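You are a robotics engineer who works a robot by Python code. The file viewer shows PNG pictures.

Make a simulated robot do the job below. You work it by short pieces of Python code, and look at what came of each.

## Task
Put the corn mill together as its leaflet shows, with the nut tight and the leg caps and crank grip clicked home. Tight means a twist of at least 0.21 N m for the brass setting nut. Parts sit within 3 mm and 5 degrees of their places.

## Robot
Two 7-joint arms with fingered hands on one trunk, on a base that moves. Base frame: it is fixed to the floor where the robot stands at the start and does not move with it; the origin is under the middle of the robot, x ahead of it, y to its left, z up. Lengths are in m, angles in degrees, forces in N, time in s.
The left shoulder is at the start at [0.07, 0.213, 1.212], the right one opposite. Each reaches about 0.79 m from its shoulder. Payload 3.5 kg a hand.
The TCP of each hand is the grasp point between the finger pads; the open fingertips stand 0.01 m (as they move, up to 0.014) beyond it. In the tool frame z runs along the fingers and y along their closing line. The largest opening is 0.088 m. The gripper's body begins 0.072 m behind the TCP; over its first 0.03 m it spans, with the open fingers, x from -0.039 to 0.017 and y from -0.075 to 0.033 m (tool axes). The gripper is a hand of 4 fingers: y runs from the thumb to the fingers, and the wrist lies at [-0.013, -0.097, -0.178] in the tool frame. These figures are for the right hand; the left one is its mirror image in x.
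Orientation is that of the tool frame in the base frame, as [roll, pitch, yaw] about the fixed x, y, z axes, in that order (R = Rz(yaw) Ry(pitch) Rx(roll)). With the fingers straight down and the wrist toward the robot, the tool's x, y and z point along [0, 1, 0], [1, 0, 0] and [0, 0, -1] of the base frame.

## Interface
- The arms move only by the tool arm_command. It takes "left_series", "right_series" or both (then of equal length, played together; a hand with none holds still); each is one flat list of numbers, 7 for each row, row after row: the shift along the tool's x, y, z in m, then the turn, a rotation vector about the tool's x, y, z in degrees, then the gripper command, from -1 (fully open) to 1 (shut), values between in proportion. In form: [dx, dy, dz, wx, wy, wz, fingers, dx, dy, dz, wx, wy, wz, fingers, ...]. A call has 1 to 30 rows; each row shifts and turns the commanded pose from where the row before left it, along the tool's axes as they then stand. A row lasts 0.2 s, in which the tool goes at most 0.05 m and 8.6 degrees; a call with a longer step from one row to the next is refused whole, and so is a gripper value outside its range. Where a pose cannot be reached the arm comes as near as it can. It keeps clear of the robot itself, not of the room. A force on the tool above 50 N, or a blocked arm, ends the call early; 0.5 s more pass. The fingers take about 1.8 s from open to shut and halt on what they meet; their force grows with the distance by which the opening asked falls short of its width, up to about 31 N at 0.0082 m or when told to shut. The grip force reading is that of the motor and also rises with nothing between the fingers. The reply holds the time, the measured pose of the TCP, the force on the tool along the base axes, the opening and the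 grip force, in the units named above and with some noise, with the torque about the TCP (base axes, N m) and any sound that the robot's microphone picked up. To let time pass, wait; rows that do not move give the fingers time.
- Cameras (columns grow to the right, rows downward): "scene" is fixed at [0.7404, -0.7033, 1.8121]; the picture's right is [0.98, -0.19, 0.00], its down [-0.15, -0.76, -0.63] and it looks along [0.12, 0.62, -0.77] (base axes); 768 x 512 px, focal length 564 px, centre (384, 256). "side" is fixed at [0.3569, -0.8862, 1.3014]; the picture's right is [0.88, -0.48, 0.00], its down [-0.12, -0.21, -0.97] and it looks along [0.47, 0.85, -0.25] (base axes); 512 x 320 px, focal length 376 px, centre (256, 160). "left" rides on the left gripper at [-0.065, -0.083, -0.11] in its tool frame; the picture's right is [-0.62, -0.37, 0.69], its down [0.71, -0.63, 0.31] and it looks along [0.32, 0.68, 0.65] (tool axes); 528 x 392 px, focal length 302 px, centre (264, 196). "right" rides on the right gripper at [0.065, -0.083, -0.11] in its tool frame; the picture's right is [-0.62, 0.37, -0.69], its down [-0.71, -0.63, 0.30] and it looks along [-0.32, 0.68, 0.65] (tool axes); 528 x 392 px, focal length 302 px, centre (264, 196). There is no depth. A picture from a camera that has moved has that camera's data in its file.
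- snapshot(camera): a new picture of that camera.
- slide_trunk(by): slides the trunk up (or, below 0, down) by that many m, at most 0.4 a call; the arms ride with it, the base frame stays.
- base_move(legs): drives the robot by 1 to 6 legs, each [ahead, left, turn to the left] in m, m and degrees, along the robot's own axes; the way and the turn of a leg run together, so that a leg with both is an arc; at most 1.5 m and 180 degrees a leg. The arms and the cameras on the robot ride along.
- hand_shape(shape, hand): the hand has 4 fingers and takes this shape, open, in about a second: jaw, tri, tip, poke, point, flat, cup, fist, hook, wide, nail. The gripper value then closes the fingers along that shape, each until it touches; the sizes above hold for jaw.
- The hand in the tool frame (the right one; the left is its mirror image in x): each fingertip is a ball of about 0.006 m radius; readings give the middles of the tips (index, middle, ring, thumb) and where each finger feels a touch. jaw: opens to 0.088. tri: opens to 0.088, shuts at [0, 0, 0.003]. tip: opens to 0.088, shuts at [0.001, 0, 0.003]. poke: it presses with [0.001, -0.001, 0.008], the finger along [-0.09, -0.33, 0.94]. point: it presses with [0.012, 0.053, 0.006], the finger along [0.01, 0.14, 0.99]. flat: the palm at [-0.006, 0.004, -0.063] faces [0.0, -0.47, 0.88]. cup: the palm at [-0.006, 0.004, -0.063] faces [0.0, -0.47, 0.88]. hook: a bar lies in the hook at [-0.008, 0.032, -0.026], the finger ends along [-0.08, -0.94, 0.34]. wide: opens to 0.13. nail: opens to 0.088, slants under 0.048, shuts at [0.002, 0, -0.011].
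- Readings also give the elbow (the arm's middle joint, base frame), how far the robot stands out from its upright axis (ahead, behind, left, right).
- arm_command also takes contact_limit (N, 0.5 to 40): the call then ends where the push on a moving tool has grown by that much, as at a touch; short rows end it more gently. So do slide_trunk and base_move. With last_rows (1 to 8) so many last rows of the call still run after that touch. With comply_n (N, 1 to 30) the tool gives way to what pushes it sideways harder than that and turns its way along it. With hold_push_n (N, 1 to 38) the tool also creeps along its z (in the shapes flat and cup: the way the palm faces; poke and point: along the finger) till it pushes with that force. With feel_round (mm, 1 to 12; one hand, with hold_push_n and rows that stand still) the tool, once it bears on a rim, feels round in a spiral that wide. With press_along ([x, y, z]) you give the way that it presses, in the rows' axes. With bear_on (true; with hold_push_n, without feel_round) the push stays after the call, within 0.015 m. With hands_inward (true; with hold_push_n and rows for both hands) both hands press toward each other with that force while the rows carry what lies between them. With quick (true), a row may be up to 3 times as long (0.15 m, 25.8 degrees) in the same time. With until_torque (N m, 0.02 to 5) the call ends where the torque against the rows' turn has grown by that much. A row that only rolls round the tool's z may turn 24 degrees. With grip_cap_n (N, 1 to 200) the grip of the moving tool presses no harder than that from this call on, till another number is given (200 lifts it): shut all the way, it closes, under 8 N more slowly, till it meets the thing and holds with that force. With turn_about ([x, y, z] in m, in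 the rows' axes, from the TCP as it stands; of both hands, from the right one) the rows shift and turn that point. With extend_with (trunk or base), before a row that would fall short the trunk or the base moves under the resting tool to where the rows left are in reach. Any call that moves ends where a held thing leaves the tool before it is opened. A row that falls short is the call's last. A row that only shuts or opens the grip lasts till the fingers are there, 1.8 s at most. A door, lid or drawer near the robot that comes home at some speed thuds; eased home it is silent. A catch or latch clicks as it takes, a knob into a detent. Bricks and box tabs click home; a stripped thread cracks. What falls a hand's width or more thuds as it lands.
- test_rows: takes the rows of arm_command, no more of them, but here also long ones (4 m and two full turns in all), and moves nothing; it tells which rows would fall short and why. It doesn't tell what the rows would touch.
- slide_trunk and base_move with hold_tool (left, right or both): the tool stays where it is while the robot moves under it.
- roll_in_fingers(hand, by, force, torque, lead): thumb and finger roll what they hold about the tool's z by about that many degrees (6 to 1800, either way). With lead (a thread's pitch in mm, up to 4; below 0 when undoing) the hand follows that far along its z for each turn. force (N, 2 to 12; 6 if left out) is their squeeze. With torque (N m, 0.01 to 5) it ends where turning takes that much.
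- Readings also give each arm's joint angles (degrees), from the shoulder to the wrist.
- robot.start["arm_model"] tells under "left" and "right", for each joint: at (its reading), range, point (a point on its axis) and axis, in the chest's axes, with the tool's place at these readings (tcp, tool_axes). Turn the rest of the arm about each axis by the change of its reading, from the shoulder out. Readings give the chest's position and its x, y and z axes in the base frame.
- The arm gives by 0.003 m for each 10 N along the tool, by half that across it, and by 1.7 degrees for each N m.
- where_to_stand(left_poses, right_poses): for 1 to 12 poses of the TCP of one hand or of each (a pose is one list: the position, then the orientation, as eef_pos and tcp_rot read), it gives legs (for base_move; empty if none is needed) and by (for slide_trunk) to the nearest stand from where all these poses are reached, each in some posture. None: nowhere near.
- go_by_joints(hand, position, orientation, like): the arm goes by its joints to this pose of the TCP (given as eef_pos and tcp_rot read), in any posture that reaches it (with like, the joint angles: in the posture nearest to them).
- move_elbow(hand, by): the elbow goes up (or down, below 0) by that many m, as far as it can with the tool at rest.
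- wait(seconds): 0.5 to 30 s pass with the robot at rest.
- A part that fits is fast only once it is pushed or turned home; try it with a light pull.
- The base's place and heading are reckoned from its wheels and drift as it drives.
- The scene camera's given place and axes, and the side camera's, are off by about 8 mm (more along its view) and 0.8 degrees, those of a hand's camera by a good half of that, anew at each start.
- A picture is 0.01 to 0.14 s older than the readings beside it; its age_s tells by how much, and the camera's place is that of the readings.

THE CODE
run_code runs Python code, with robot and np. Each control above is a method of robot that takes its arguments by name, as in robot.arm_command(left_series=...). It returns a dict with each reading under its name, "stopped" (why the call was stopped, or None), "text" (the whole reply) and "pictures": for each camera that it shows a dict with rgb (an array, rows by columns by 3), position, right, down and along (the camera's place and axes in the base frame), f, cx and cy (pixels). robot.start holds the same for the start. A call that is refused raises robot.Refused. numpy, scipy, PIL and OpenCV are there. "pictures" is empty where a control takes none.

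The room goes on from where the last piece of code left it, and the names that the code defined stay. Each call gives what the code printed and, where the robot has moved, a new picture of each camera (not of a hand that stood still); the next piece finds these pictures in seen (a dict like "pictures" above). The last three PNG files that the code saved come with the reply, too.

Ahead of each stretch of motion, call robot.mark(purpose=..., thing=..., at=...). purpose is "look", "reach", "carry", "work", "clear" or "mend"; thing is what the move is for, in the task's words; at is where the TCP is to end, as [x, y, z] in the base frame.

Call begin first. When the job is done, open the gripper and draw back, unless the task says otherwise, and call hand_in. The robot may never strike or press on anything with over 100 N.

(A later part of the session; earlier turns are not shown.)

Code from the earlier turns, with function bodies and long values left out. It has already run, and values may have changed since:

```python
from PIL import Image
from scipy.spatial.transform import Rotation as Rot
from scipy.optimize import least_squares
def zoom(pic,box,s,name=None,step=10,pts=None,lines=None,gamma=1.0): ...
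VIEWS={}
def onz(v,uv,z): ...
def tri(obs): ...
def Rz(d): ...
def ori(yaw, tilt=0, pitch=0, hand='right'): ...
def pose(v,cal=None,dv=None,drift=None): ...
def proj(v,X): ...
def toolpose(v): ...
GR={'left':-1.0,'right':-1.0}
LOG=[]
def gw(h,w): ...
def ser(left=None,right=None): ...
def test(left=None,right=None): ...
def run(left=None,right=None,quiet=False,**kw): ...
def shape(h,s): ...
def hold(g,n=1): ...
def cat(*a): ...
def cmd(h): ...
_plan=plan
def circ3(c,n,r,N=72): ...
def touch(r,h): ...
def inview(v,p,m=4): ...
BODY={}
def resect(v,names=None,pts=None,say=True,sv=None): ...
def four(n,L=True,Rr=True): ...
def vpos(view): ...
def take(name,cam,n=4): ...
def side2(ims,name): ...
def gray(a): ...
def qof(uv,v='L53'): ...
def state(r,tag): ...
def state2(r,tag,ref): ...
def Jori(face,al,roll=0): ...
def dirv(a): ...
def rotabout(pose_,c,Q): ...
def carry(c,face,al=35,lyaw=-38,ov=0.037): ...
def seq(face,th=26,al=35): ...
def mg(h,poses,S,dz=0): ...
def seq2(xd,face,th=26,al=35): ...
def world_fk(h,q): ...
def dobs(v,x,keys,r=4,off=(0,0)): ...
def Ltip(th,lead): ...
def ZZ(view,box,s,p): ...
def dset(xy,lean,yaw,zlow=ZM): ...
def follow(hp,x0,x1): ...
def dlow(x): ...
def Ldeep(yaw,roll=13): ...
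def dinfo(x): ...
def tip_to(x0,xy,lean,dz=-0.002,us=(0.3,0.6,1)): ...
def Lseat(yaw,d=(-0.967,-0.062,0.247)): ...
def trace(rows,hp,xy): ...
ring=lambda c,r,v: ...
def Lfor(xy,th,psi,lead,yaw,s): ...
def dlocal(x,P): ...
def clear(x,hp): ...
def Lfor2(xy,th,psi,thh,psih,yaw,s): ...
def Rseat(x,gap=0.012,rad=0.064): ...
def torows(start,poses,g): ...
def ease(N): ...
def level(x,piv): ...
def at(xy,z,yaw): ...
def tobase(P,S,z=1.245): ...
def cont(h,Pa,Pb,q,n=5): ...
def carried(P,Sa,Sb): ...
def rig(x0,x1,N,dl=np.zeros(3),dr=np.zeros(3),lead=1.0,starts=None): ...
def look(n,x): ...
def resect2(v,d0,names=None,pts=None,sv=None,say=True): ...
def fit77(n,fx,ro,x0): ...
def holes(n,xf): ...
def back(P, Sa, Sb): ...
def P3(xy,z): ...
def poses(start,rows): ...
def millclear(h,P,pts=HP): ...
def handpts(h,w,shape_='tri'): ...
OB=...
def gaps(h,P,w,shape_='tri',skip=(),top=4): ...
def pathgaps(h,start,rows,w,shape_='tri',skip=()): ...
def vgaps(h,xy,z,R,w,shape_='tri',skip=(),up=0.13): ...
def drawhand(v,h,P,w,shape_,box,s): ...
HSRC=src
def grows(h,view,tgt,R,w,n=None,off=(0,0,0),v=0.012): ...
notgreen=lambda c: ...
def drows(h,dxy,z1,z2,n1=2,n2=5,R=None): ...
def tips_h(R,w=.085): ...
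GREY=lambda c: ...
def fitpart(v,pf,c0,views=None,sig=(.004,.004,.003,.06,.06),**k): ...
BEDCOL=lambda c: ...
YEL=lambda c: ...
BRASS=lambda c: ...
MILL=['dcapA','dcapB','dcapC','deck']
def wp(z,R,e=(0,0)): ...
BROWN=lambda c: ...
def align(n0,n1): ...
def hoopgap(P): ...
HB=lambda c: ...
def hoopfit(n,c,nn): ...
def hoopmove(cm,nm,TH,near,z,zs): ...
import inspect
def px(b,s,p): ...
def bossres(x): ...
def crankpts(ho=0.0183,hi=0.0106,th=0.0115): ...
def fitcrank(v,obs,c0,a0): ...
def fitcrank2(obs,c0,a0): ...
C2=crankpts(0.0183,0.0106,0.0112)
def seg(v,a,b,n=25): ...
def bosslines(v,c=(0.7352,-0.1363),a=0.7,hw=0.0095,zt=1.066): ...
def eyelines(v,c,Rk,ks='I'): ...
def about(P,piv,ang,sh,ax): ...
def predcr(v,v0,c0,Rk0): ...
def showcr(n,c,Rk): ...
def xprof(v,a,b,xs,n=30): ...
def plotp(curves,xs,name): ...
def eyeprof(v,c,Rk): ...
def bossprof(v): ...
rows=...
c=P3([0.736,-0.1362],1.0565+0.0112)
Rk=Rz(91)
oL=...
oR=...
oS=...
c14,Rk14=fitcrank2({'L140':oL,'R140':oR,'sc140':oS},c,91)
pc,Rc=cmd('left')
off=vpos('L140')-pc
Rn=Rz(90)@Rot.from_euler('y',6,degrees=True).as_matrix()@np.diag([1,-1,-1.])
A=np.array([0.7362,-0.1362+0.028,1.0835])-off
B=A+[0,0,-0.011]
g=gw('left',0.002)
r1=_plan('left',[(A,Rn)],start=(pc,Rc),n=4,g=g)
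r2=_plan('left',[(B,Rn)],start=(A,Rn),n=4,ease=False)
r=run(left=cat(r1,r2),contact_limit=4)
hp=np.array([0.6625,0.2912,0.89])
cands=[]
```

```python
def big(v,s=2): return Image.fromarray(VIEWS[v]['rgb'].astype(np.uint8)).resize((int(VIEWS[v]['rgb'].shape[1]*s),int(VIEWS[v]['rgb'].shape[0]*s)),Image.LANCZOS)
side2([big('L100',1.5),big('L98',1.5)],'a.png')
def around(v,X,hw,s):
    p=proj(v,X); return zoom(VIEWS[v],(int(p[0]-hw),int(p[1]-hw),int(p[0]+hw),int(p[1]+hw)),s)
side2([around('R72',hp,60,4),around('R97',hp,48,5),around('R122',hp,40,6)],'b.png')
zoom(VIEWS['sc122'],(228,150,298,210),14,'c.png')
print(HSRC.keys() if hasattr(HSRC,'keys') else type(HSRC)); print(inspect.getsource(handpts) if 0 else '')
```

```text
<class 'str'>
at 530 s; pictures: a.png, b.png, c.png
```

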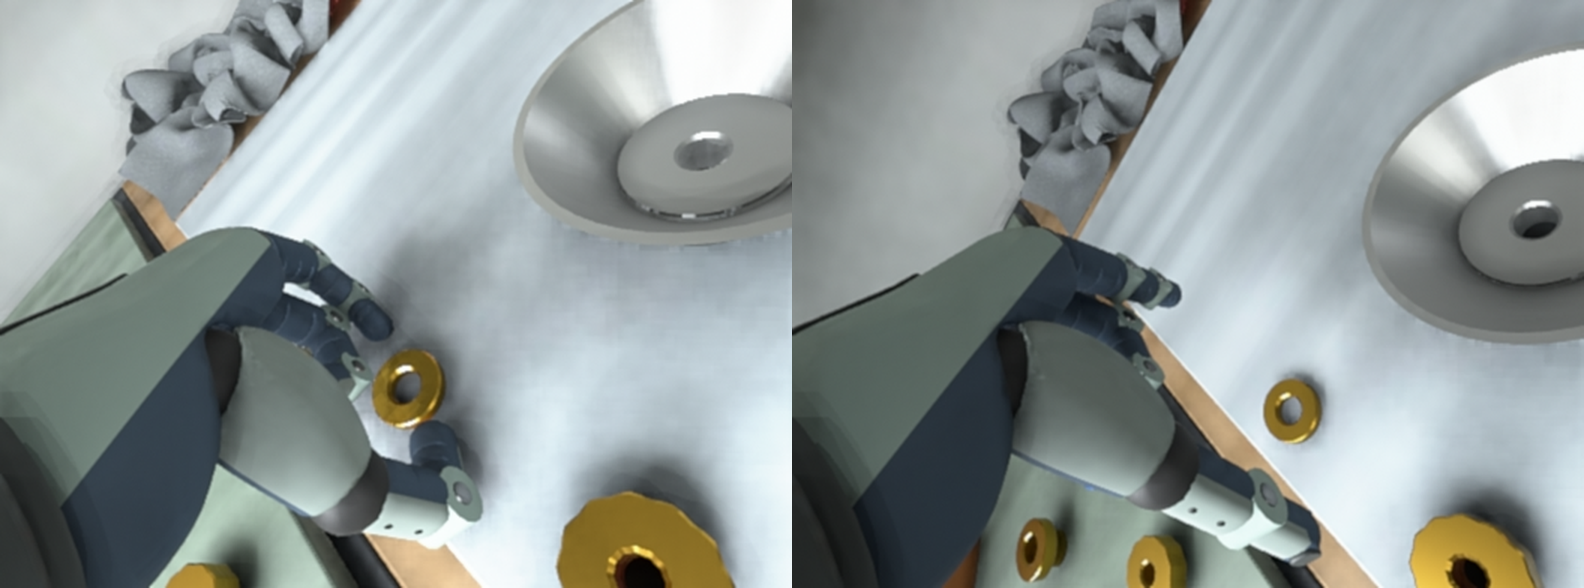

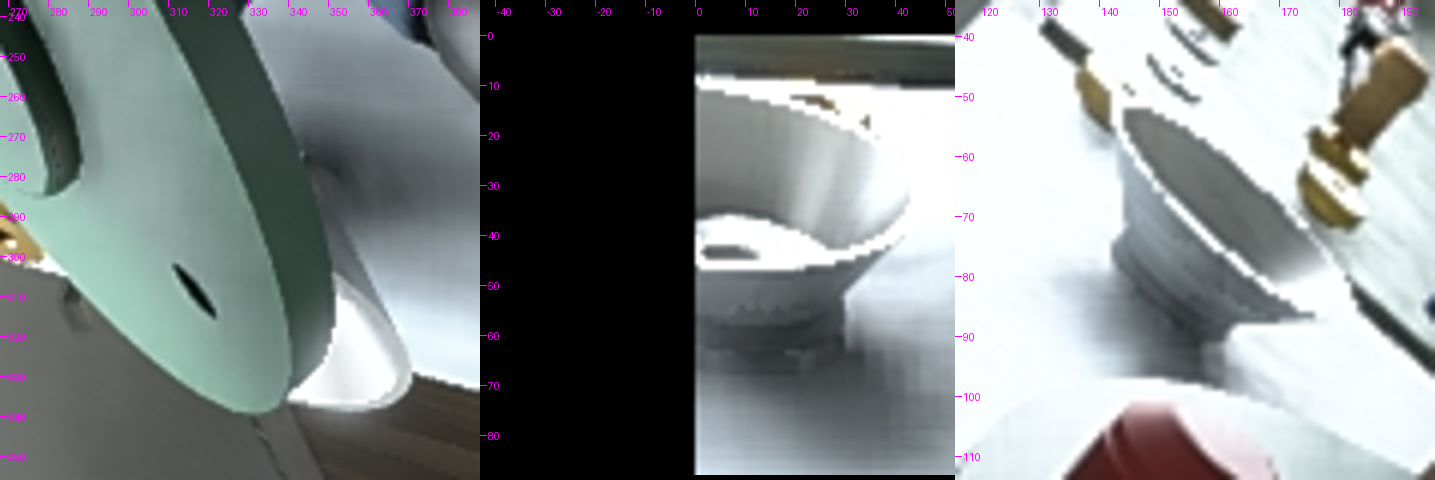

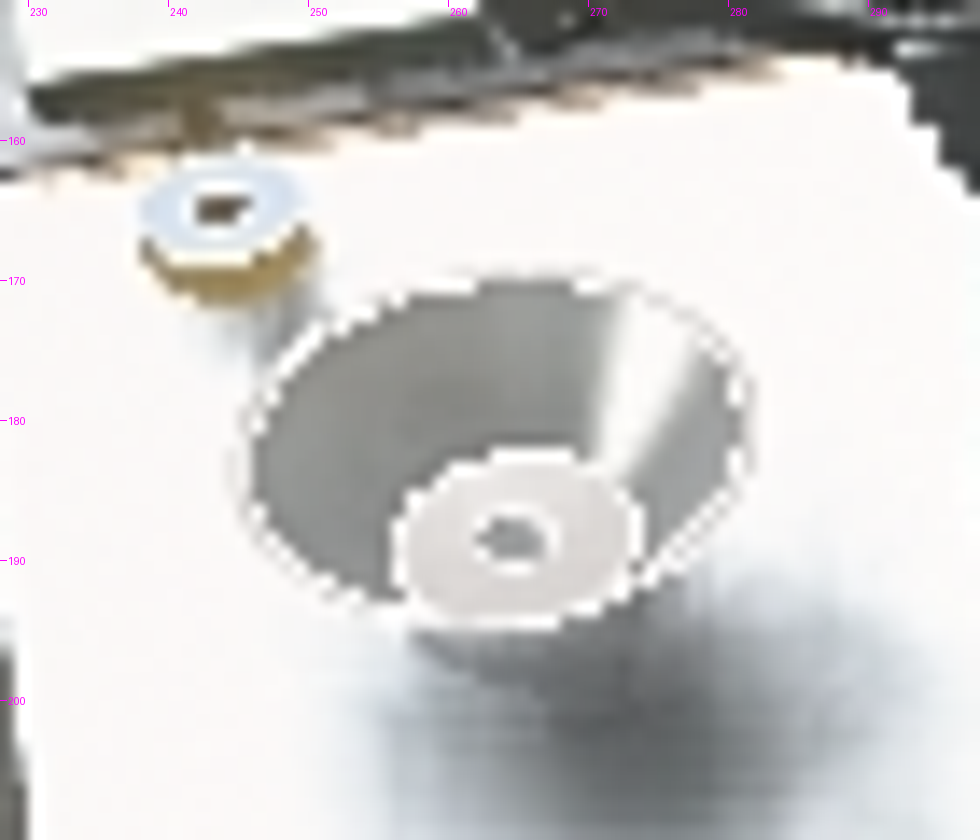

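```python
seen_=set()
for e in LOG:
    for h in ('left','right'):
        if e.get(h+'_shape')=='wide':
            k=(h,round(e[h+'_width'],3))
            if k not in seen_:
                seen_.add(k); print(e['t'],h,e[h+'_width'],e[h+'_finger_force'],e[h+'_fingertips'],[l for l in str(e.get('text','')).split('\n') if l.startswith(h+'_touch')], e.get(h+'_touch'))
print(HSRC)
```

```text
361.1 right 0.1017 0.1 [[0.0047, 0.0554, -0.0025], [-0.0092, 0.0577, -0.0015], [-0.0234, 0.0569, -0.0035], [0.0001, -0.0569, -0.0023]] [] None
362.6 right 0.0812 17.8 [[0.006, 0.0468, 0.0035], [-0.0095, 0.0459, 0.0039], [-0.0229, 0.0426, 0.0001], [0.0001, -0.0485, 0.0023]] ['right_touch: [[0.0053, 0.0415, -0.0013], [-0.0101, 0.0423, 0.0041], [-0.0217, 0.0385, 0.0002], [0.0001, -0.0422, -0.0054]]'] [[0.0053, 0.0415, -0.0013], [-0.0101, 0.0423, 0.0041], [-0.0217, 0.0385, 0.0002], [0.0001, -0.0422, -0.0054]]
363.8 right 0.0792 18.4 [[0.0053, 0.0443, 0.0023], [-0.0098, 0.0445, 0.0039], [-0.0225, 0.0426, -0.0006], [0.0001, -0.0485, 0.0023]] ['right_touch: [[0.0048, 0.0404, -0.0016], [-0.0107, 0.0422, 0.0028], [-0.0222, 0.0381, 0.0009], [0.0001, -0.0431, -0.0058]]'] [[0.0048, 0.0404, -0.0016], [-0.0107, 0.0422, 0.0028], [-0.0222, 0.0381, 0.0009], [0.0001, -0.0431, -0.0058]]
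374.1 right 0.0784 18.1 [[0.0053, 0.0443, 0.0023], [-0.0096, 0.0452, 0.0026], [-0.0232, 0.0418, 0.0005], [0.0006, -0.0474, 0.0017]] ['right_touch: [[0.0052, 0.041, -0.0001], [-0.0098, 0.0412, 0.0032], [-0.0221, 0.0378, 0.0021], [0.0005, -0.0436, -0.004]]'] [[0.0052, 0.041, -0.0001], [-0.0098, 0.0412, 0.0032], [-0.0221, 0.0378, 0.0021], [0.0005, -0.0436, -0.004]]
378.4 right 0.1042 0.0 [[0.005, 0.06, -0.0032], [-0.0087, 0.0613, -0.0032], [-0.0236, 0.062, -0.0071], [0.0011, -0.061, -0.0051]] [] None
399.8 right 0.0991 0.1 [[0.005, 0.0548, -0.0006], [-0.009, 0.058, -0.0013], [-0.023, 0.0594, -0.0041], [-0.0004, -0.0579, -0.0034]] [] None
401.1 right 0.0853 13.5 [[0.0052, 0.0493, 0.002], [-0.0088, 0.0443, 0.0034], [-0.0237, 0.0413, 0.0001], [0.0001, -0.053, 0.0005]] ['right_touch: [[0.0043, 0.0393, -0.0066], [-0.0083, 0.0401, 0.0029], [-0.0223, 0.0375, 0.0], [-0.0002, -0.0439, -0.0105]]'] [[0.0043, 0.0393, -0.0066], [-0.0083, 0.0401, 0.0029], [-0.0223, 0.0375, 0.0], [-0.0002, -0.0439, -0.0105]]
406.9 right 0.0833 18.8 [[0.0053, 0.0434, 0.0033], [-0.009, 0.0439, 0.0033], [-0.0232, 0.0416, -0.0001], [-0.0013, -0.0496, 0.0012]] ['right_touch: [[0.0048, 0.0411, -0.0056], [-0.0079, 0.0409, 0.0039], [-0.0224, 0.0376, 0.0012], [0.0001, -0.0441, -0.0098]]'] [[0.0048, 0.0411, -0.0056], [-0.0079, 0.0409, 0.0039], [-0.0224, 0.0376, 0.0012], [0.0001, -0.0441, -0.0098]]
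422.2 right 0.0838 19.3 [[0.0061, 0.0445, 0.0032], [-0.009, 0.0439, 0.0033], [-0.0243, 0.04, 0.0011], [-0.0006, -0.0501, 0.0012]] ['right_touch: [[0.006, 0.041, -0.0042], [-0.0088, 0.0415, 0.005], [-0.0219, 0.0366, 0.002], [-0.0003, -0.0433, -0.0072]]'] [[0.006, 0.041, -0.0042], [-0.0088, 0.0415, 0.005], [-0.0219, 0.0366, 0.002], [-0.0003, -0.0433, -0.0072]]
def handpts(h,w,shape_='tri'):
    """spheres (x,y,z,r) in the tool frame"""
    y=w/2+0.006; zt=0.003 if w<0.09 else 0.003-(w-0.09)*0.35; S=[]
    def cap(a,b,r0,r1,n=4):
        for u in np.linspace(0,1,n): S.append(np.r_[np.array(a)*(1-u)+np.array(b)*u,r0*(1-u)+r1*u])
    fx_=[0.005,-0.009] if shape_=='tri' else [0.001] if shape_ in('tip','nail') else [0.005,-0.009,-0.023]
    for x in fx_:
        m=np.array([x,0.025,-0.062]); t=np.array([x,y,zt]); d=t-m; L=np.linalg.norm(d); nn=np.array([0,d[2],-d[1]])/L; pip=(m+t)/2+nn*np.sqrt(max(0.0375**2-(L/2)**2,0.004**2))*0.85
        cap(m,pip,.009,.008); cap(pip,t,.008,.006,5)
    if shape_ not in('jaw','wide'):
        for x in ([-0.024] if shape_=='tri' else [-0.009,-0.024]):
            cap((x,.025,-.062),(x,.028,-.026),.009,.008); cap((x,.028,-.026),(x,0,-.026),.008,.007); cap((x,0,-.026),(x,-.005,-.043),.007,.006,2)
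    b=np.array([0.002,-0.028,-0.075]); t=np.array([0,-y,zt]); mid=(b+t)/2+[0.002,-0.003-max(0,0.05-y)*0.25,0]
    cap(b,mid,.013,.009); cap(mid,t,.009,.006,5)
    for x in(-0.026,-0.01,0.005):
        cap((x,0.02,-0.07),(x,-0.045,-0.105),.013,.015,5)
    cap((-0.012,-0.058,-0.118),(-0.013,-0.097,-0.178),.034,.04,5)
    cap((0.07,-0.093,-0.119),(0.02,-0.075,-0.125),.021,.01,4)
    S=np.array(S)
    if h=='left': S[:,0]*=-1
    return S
at 530 s; pictures: none, as the robot has not moved
```

```python
OB['cpin']=(np.array([0.7345,-0.036]),0.004,1.06,1.096); OB['carm1']=(np.array([0.7345,-0.07]),0.012,1.055,1.067); OB['carm2']=(np.array([0.7345,-0.04]),0.014,1.055,1.067)
pc,Rc=cmd('left'); HOP=np.array([0.6627,0.291]); RHo=ori(-35,hand='left')
hT=np.array([0.005,0,0.0005])  # rim centre in the tool frame
hovH=P3(HOP,0.907+0.045)-RHo@hT
way=[(pc+[0,0.008,0.035],Rc),(np.array([0.725,-0.03,1.15]),ori(-8,hand='left')),(np.array([0.685,0.19,1.07]),ori(-28,hand='left')),(hovH,RHo)]
rowsL=_plan('left',way,v=0.036,start=(pc,Rc),g=-1,gspan=(0.2,0.9)); test(rowsL); print(len(rowsL),pathgaps('left',(pc,Rc),rowsL[:4],0.005),pathgaps('left',(pc,Rc),rowsL,0.05))
robot.mark(purpose='reach',thing='hopper',at=[float(x) for x in hovH])
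r=run(left=rowsL); r=shape('left','wide')
four('143'); resect('R143',MILL)
v='L143'
zoom(VIEWS[v],(150,60,528,392),2.8,'a.png',lines=[proj(v,circ3(P3(HOP,0.907),[0,0,1],0.042)),proj(v,circ3(P3(HOP,0.885),[0,0,1],0.0055))])
side2([zoom(VIEWS['R143'],(220,100,320,200),7,pts=[proj('R143',c+Rk@q) for q in C2.values()]),zoom(VIEWS['sc143'],(275,220,345,300),9)],'b.png')
```

```text
TEST every row is in reach
left fingertips at the last pose, as now bent (base frame): [[0.659, 0.279, 0.95], [0.667, 0.292, 0.951], [0.667, 0.308, 1.001], [0.658, 0.288, 0.952]]
17 [(15, 'spindle', 0), (16, 'runboss', 0), (20, 'carm1', 0), (23, 'run', 0), (34, 'hoop', 0)] [(24, 'run', 0), (26, 'runboss', 0), (29, 'spindle', 0), (31, 'carm1', 0), (34, 'hoop', 0)]
t 533.9 stopped None
  > left joints allow a turn about the tool's z of: [160.0, -50.0]
  left [0.6601, 0.2892, 0.9517] [-179.9, -0.3, 55.0] F [0.0, 0.0, 1.1] T [-0.03, 0.01, 0.02] w 0.0733 g 0.0 q [137.4, 95.6, 33.0, 117.0, 47.0, -0.5, -104.6] el [0.3366, 0.4411, 1.2206]
   cam-tcp [0.6592 0.2896 0.9502] [-179.81   -0.12   54.86]
left wide 0.1286 [[-0.0051, 0.0697, -0.0116], [0.0092, 0.0702, -0.0102], [0.0238, 0.0631, -0.009], [-0.0004, -0.0699, -0.0128]]
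R143 dv [ 0.1 -0.6 -0.2] [-0.03 -0.03  0.01] {'dcapB': (27, 0.29), 'dcapC': (28, 0.34), 'deck': (71, 0.13)}
at 535 s; pictures: scene, left, side, a.png, b.png
```

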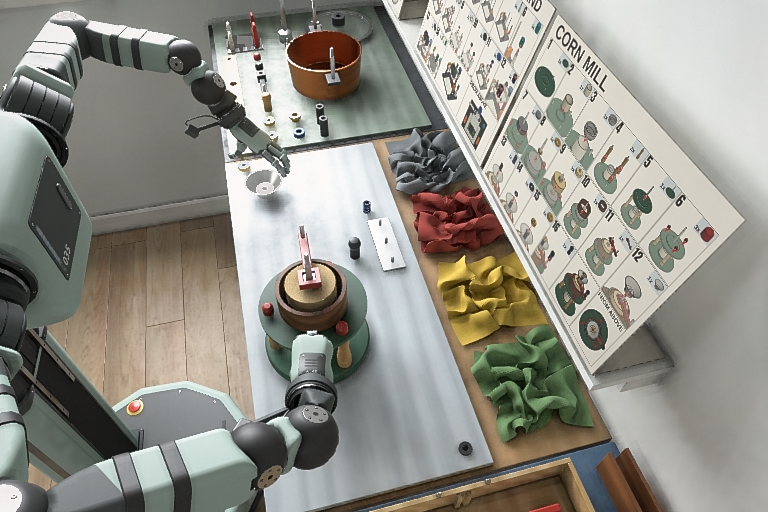

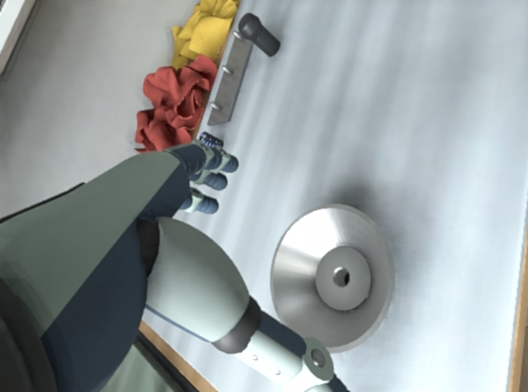

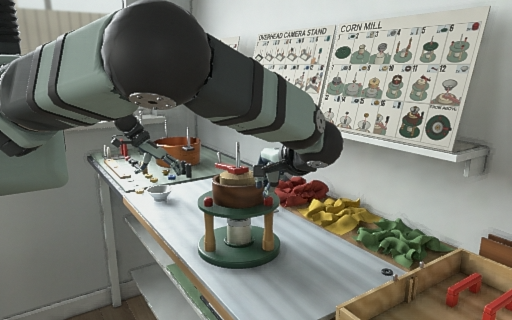

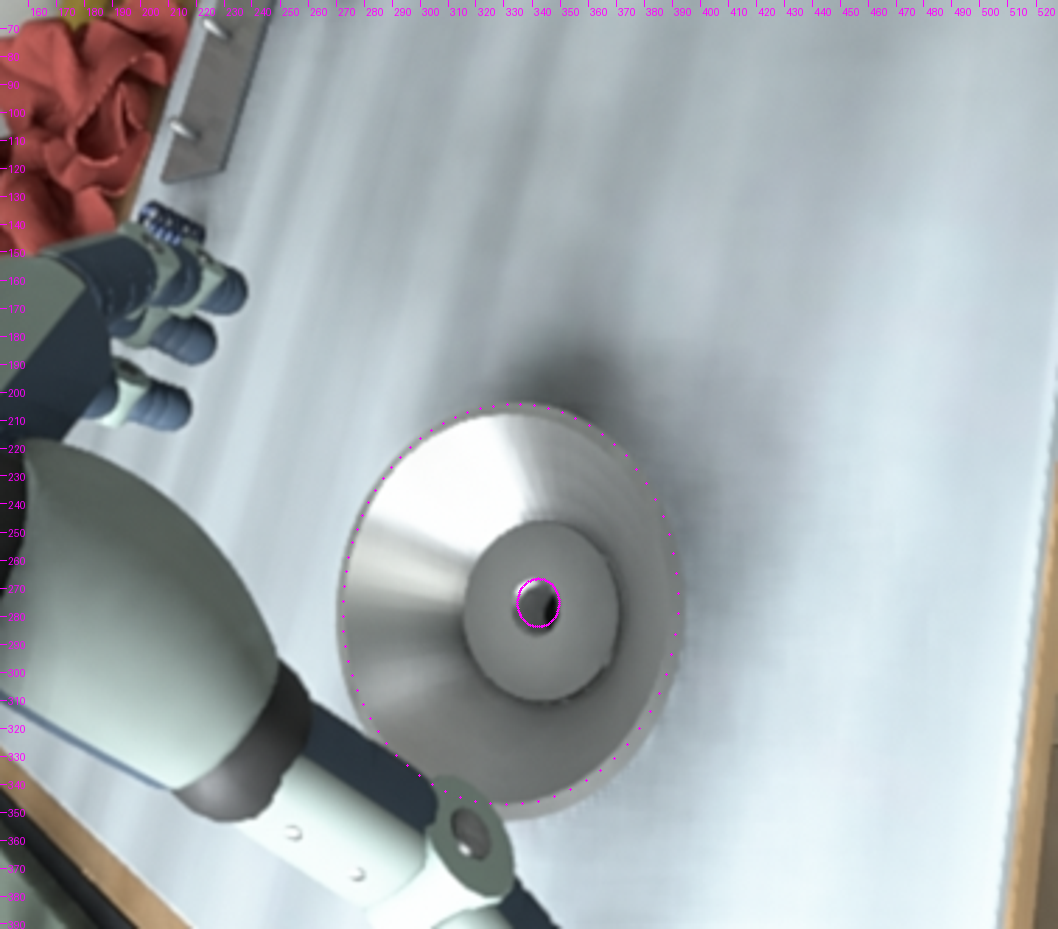

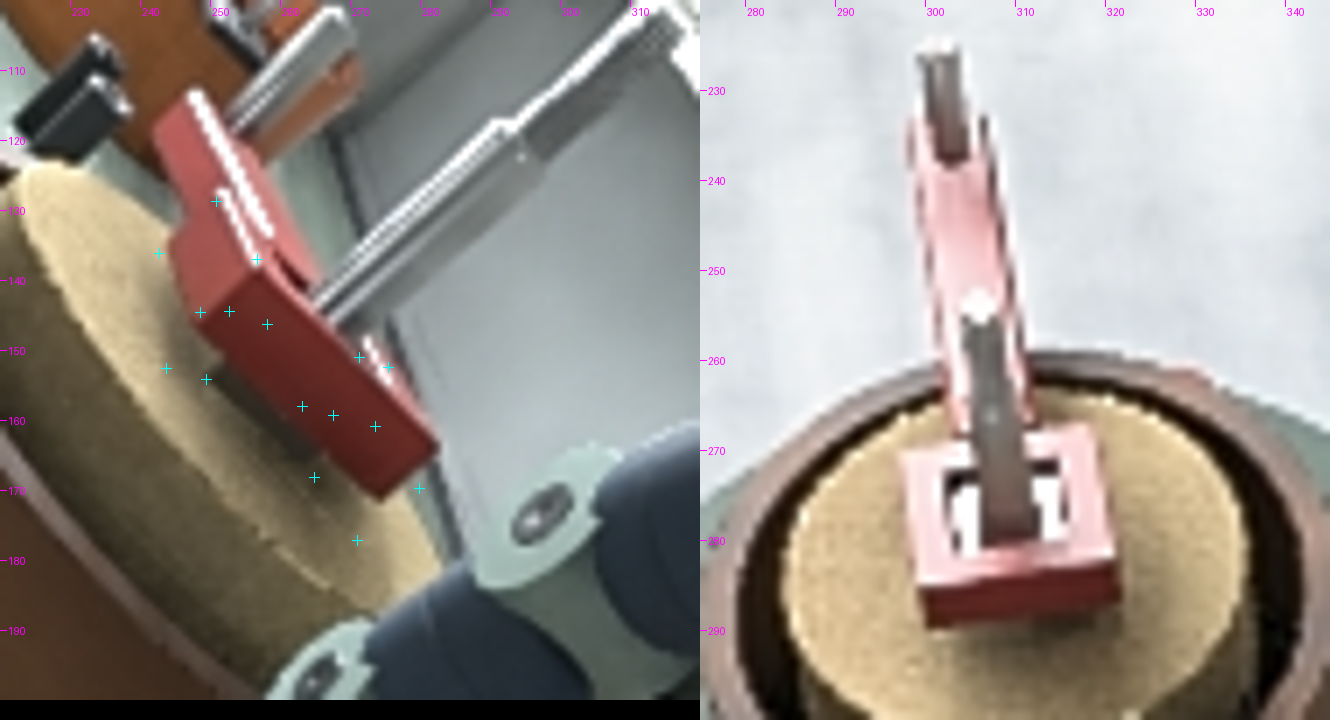

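```python
RP={'L143':[px((150,60),2.8,p) for p in [(520,402),(337,600),(686,610),(530,820),(383,470),(640,465),(650,735),(362,720)]],
 'L98':[np.array([(x-792)/1.5,y/1.5]) for x,y in [(1363,235),(1400,137),(1480,72),(1570,48),(1420,312),(1530,343)]],
 'L100':[np.array([x/1.5,y/1.5]) for x,y in [(514,145),(560,58),(636,0),(560,210),(700,245),(780,233)]]}
HC={'L143':px((150,60),2.8,(538,604)),'L98':np.array([(1536-792)/1.5,219/1.5]),'L100':np.array([703/1.5,151/1.5]),'sc122':px((228,150),14,(513,542))}
print('hole',tri(list(HC.items())),[onz(k,p,0.885) for k,p in HC.items()])
def rres(x): return np.concatenate([[np.linalg.norm(onz(k,p,x[2])[:2]-x[:2])-x[3] for p in P_] for k,P_ in RP.items()])*1e3
s=least_squares(rres,[0.6627,0.291,0.907,0.043],x_scale=.001); print(s.x,np.round(s.fun,1))
for z in (0.905,0.907,0.909):
    s=least_squares(lambda x:[np.linalg.norm(onz('L143',p,z)[:2]-x[:2])-x[2] for p in RP['L143']],[0.6627,0.291,0.043],x_scale=.001); print(z,s.x, onz('L143',HC['L143'],z-0.022))
side2([zoom(VIEWS['sd143'],(135,175,185,215),14,lines=[proj('sd143',circ3(P3(HOP,0.907),[0,0,1],0.0435)),proj('sd143',circ3(P3(HOP,0.871),[0,0,1],0.021))]),zoom(VIEWS['R143'],(125,60,185,120),10,lines=[proj('R143',circ3(P3(HOP,0.907),[0,0,1],0.0435)),proj('R143',circ3(P3(HOP,0.871),[0,0,1],0.021))])],'a.png')
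```

```text
hole [0.6635 0.2914 0.8846] [array([0.6627, 0.2913, 0.885 ]), array([0.6632, 0.2911, 0.885 ]), array([0.6648, 0.2921, 0.885 ]), array([0.6628, 0.2909, 0.885 ])]
[0.6626 0.2919 0.9079 0.0435] [-0.2 -0.4  0.3  0.5  0.   0.3  0.4 -0.6  0.2 -0.3  0.6 -1.6 -1.5 -0.2  1.8  0.7  0.4 -0.7  0.4  0.1]
0.905 [0.6642 0.2921 0.0443] [0.6639 0.2914 0.883 ]
0.907 [0.6628 0.292  0.0438] [0.6627 0.2913 0.885 ]
0.909 [0.6614 0.2918 0.0432] [0.6614 0.2912 0.887 ]
at 535 s; pictures: a.png
```

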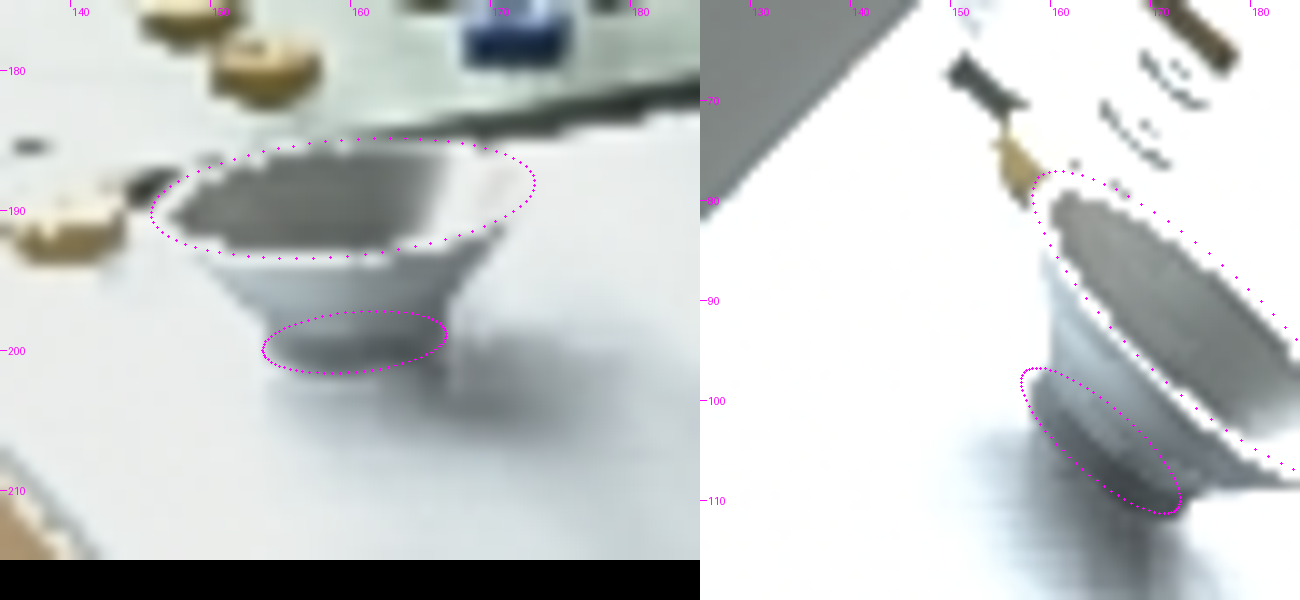

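```python
HOP=np.array([0.6627,0.2915]); OB.pop('hop',None)
rows=grows('left','L143',P3(HOP,0.9065),RHo,0.106,off=(0.005,-0.001,-0.002))
robot.mark(purpose='reach',thing='hopper',at=[0.660,0.288,0.9045])
r=run(left=rows,contact_limit=4); print(r['left_fingertips'])
take('L144','left'); v='L144'; print(vpos(v), toolpose(v)[1].T@(P3(HOP,0.907)-vpos(v)))
zoom(VIEWS[v],(150,100,428,392),3.3,'a.png',lines=[proj(v,circ3(P3(HOP,0.907),[0,0,1],0.0435)),proj(v,circ3(P3(HOP,0.885),[0,0,1],0.0055))])
```

```text
left err [-0.4825  1.9938 -1.4257]
t 538.1 stopped None
  > left joints allow a turn about the tool's z of: [160.0, -50.0]
  left [0.6614, 0.2844, 0.9068] [-179.9, -0.1, 55.0] F [-0.5, 0.5, 0.0] T [0.02, 0.0, 0.02] w 0.1049 g 0.2 q [130.6, 88.6, 23.6, 114.2, 29.7, 0.6, -105.4] el [0.3596, 0.4438, 1.2363]
   cam-tcp [0.6605 0.2836 0.9046] [-179.74   -0.19   54.96]
[[-0.0046, 0.0584, -0.0029], [0.0096, 0.0583, -0.0017], [0.023, 0.0595, -0.0047], [-0.0003, -0.0588, -0.0032]]
[0.6605 0.2836 0.9046] [ 0.0077 -0.0027 -0.0023]
at 538 s; pictures: scene, left, side, a.png
```

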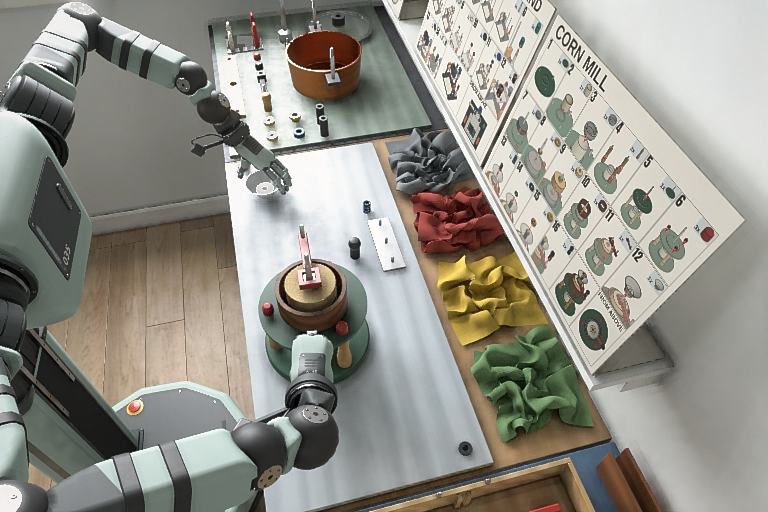

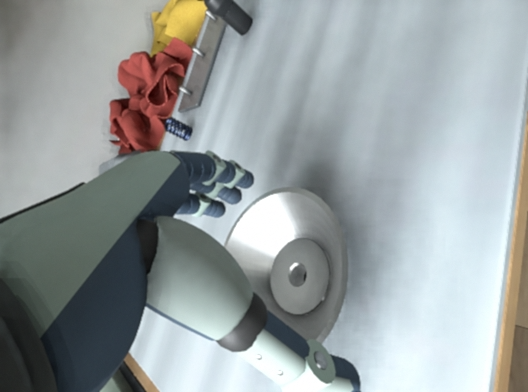

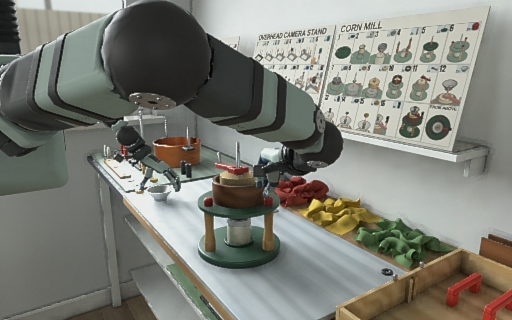

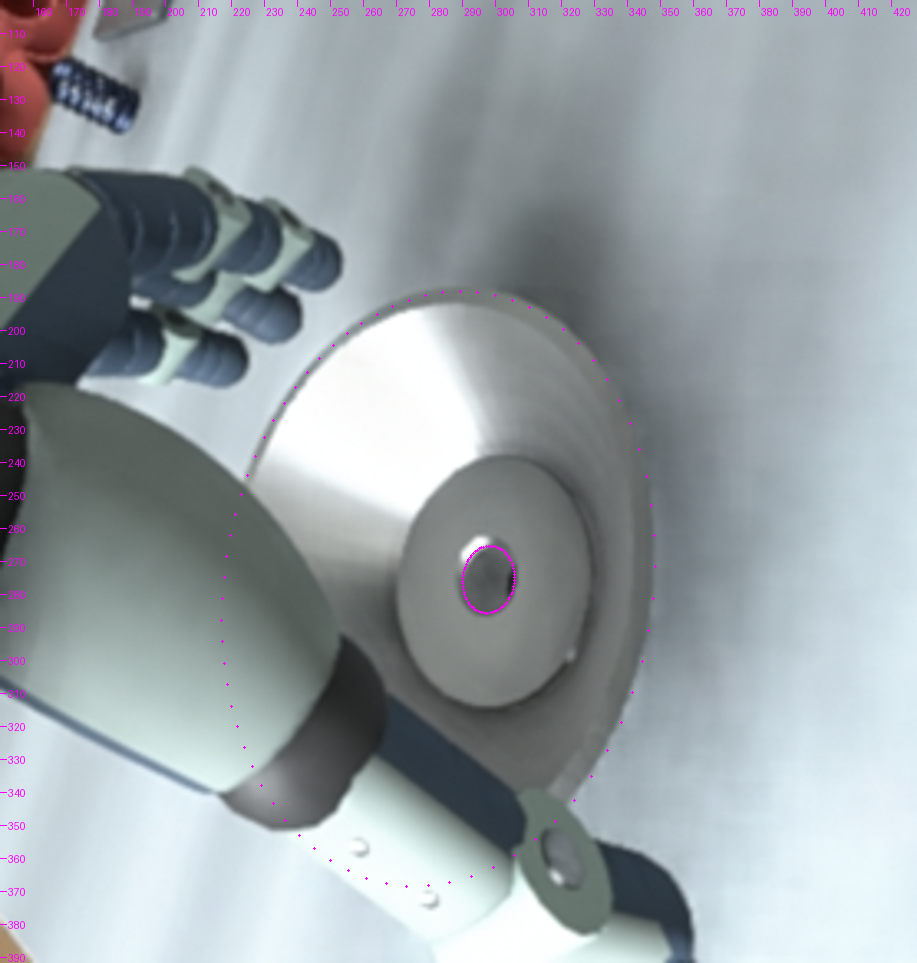

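```python
rows=np.array([[0.002,-0.0005,0.0008,0,0,0,gw('left',0.096)]]+[[0,0,0,0,0,0,1]]*3,float)
robot.mark(purpose='reach',thing='hopper',at=[0.6615,0.2855,0.904])
r=run(left=rows,grip_cap_n=12); touch(r,'left')
take('L145','left'); v='L145'
zoom(VIEWS[v],(150,100,428,392),3.3,'a.png',lines=[proj(v,circ3(P3(HOP,0.907),[0,0,1],0.0435)),proj(v,circ3(P3(HOP,0.885),[0,0,1],0.0055))])
```

```text
t 540.2 stopped None
  > left joints allow a turn about the tool's z of: [160.0, -50.0]
  left [0.6601, 0.2864, 0.9057] [-179.8, 0.0, 55.0] F [-1.4, -0.1, 1.7] T [0.04, 0.09, 0.03] w 0.0759 g 12.3 q [130.6, 88.4, 23.5, 113.7, 29.7, 0.2, -105.5] el [0.3594, 0.4434, 1.2411]
   cam-tcp [0.6607 0.2866 0.9051] [-179.65   -0.13   54.96]
[[-0.0062, 0.0445, 0.0037], [0.0088, 0.0411, 0.0025], [0.0228, 0.041, 0.0001], [0.0004, -0.0491, 0.0012]] ['left_touch: [[-0.0039, 0.0404, -0.0034], [0.0094, 0.0389, -0.0017], [0.0204, 0.0392, -0.0046], [-0.0001, -0.0457, -0.0003]]']
at 540 s; pictures: scene, left, side, a.png
```

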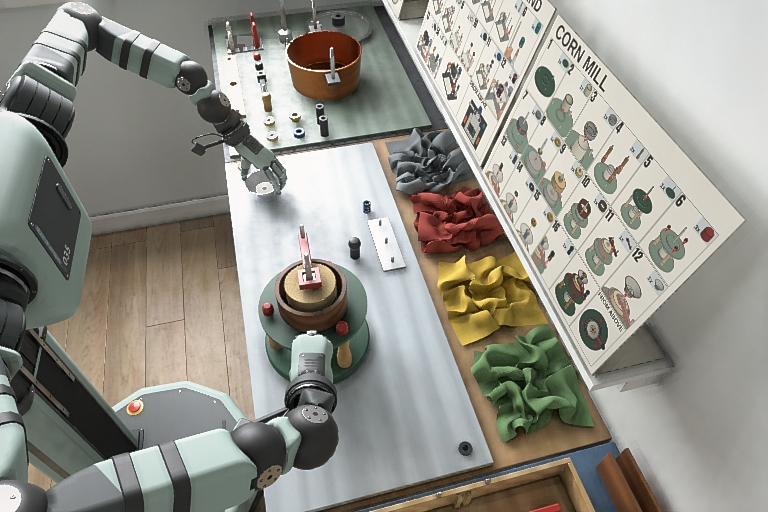

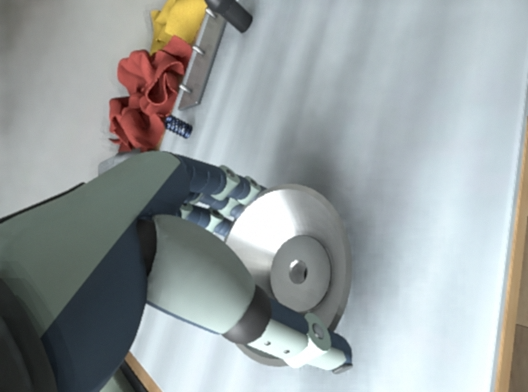

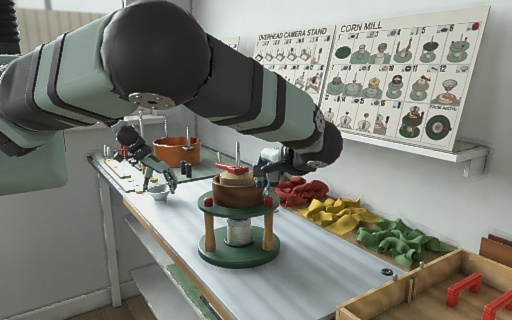

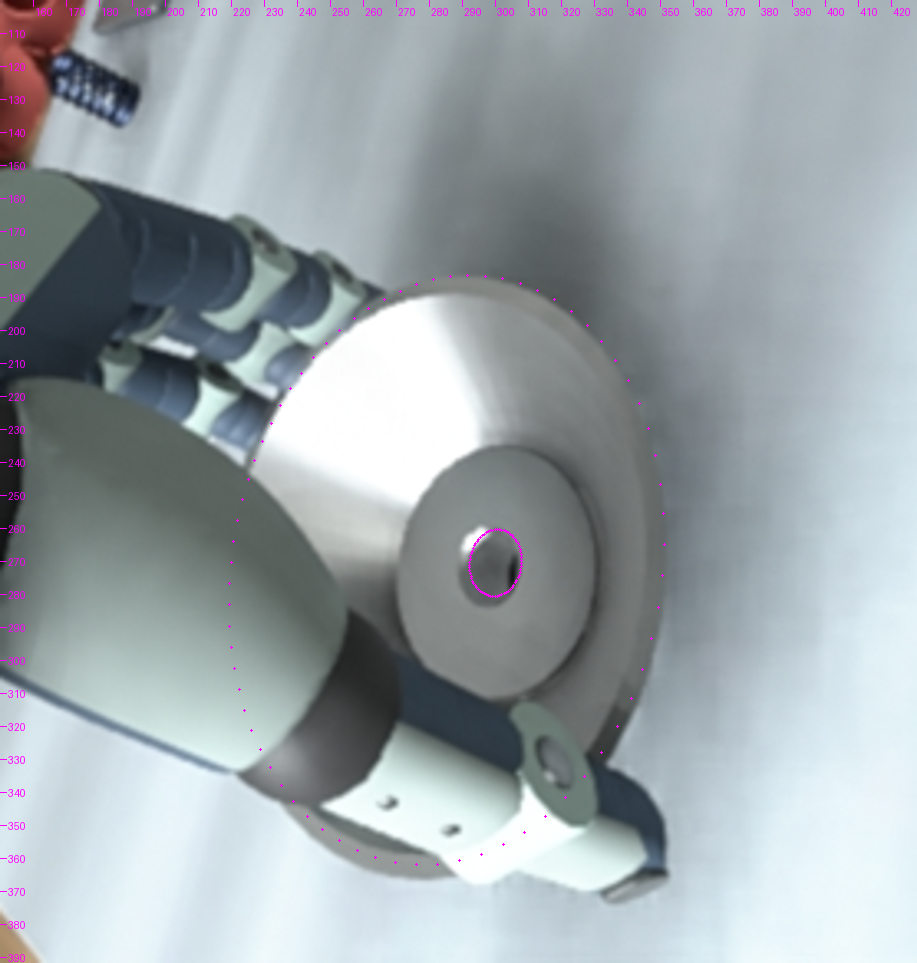

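```python
pc,Rc=cmd('left')
rows=_plan('left',[(pc+[0.002,-0.004,0.05],Rc)],v=0.014,start=(pc,Rc))
robot.mark(purpose='carry',thing='hopper',at=[0.732,-0.141,1.175])
r=run(left=rows); touch(r,'left')
four('146'); v='L146'
p5,R5=toolpose('L145'); hT=R5.T@(P3(HOP,0.907)-p5); p,R=toolpose(v); print(hT)
def hoplines(v,c,n): return [proj(v,circ3(c,n,0.0438)),proj(v,circ3(c-0.022*n,n,0.0058)),proj(v,circ3(c-0.022*n,n,0.0205)),proj(v,circ3(c-0.036*n,n,0.0205))]
c=p+R@hT; n=R@R5.T@[0,0,1]
zoom(VIEWS[v],(150,100,428,392),3.3,'a.png',lines=hoplines(v,c,n))
side2([zoom(VIEWS['sd146'],(135,155,190,210),12,lines=hoplines('sd146',c,n)),zoom(VIEWS['R146'],(145,35,215,105),9.4,lines=hoplines('R146',c,n))],'b.png')
```

```text
t 541.4 stopped stopped in row 4 (left hand): the held thing left the tool; the commanded pose is now the measured one
  > left joints allow a turn about the tool's z of: [160.0, -50.0]
  > stopped in row 4 (left hand): the held thing left the tool; the commanded pose is now the measured one
  left [0.6624, 0.2852, 0.9189] [-179.9, -0.1, 54.8] F [-0.9, 0.1, 0.2] T [-0.01, 0.01, -0.01] w 0.0364 g 12.6 q [133.1, 90.4, 25.4, 114.8, 34.3, 0.3, -105.2] el [0.3553, 0.4425, 1.2303]
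   cam-tcp [0.664  0.2855 0.9182] [-179.85   -0.05   54.93]
[[-0.0052, 0.0291, 0.0032], [0.0088, 0.0305, 0.0032], [0.0228, 0.0326, 0.0001], [-0.0012, -0.0237, 0.0042]] []
[ 0.0052 -0.0012 -0.0019]
at 542 s; pictures: scene, left, side, a.png, b.png
```

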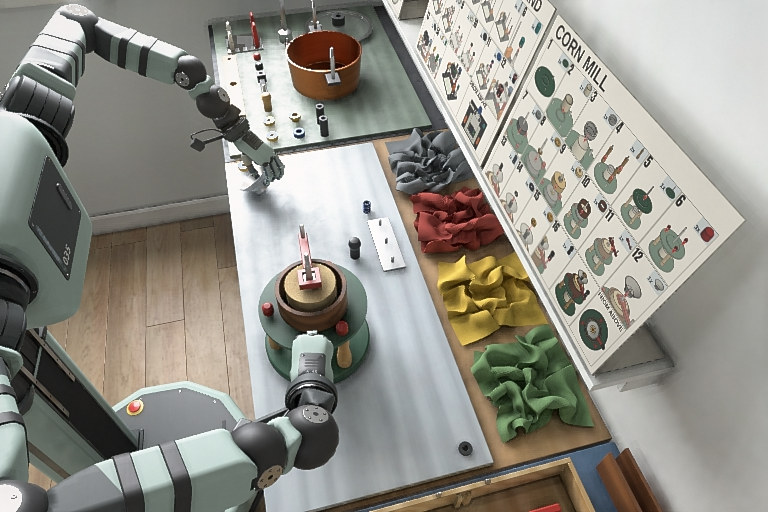

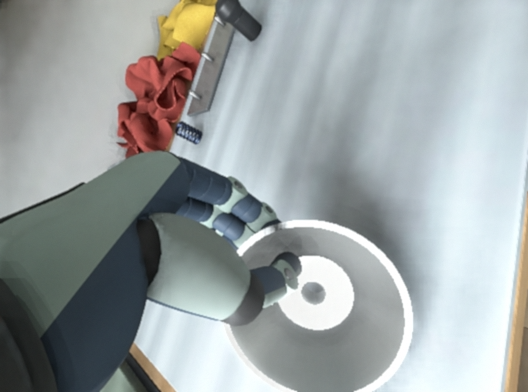

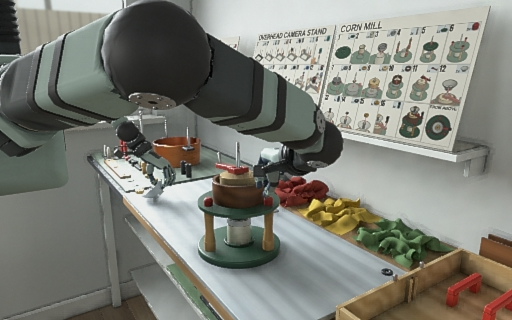

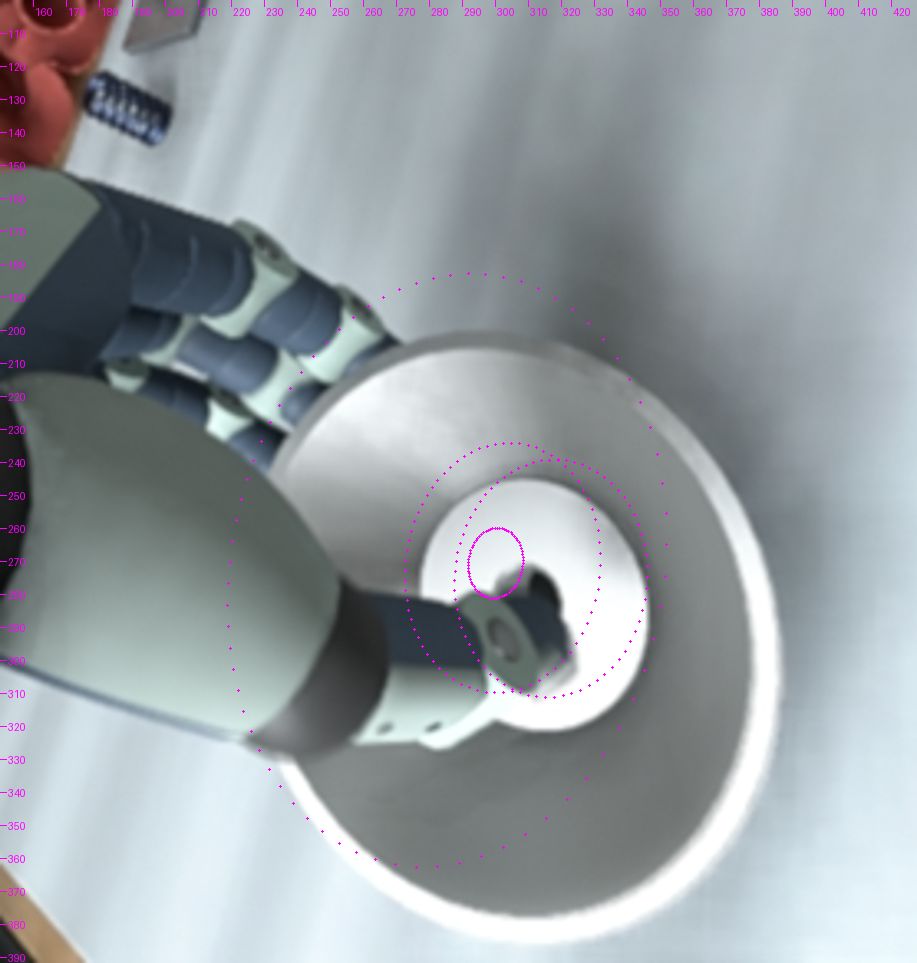

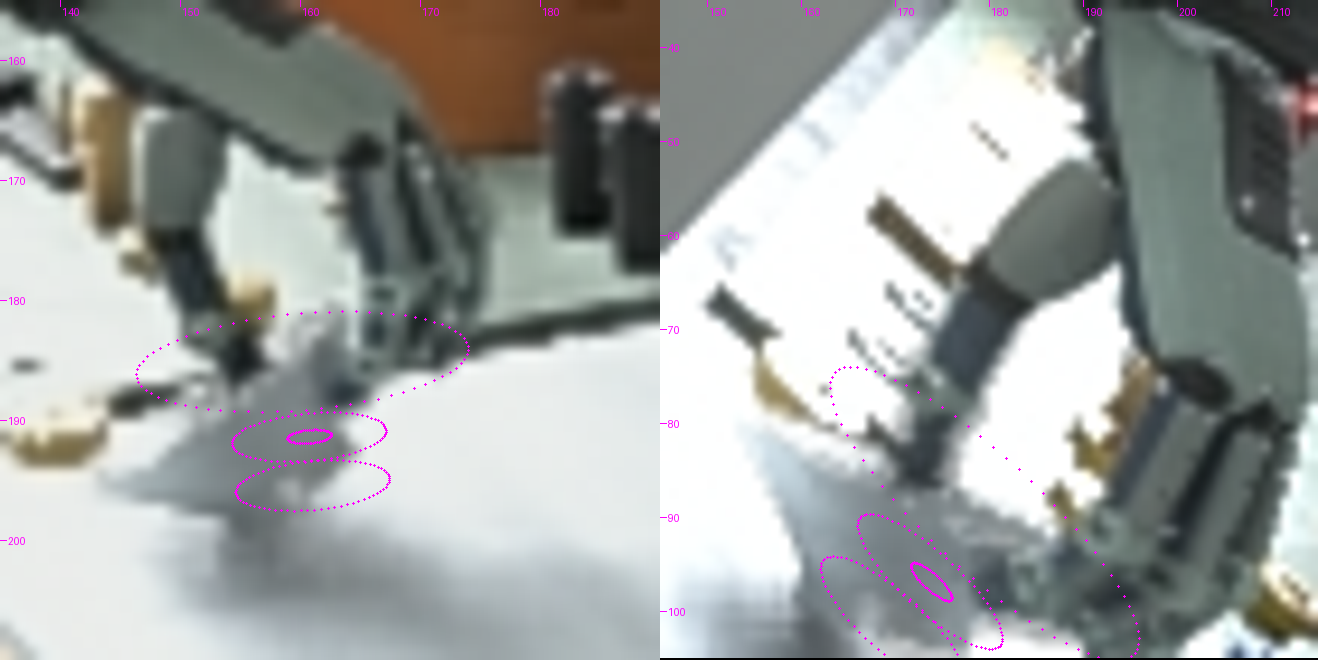

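```python
four('147'); v='L147'
big('L147',2).save('a.png')
side2([zoom(VIEWS['sd147'],(135,155,190,210),12),zoom(VIEWS['sc147'],(230,140,300,210),9.4)],'b.png')
r=robot.test_rows(**ser(hold(1,1),None)); print(r['text'])
```

```text
every row is in reach
left fingertips at the last pose, as now bent (base frame): [[0.667, 0.276, 0.917], [0.674, 0.288, 0.918], [0.698, 0.289, 0.919], [0.657, 0.288, 0.919]]
at 542 s; pictures: scene, side, a.png, b.png
```

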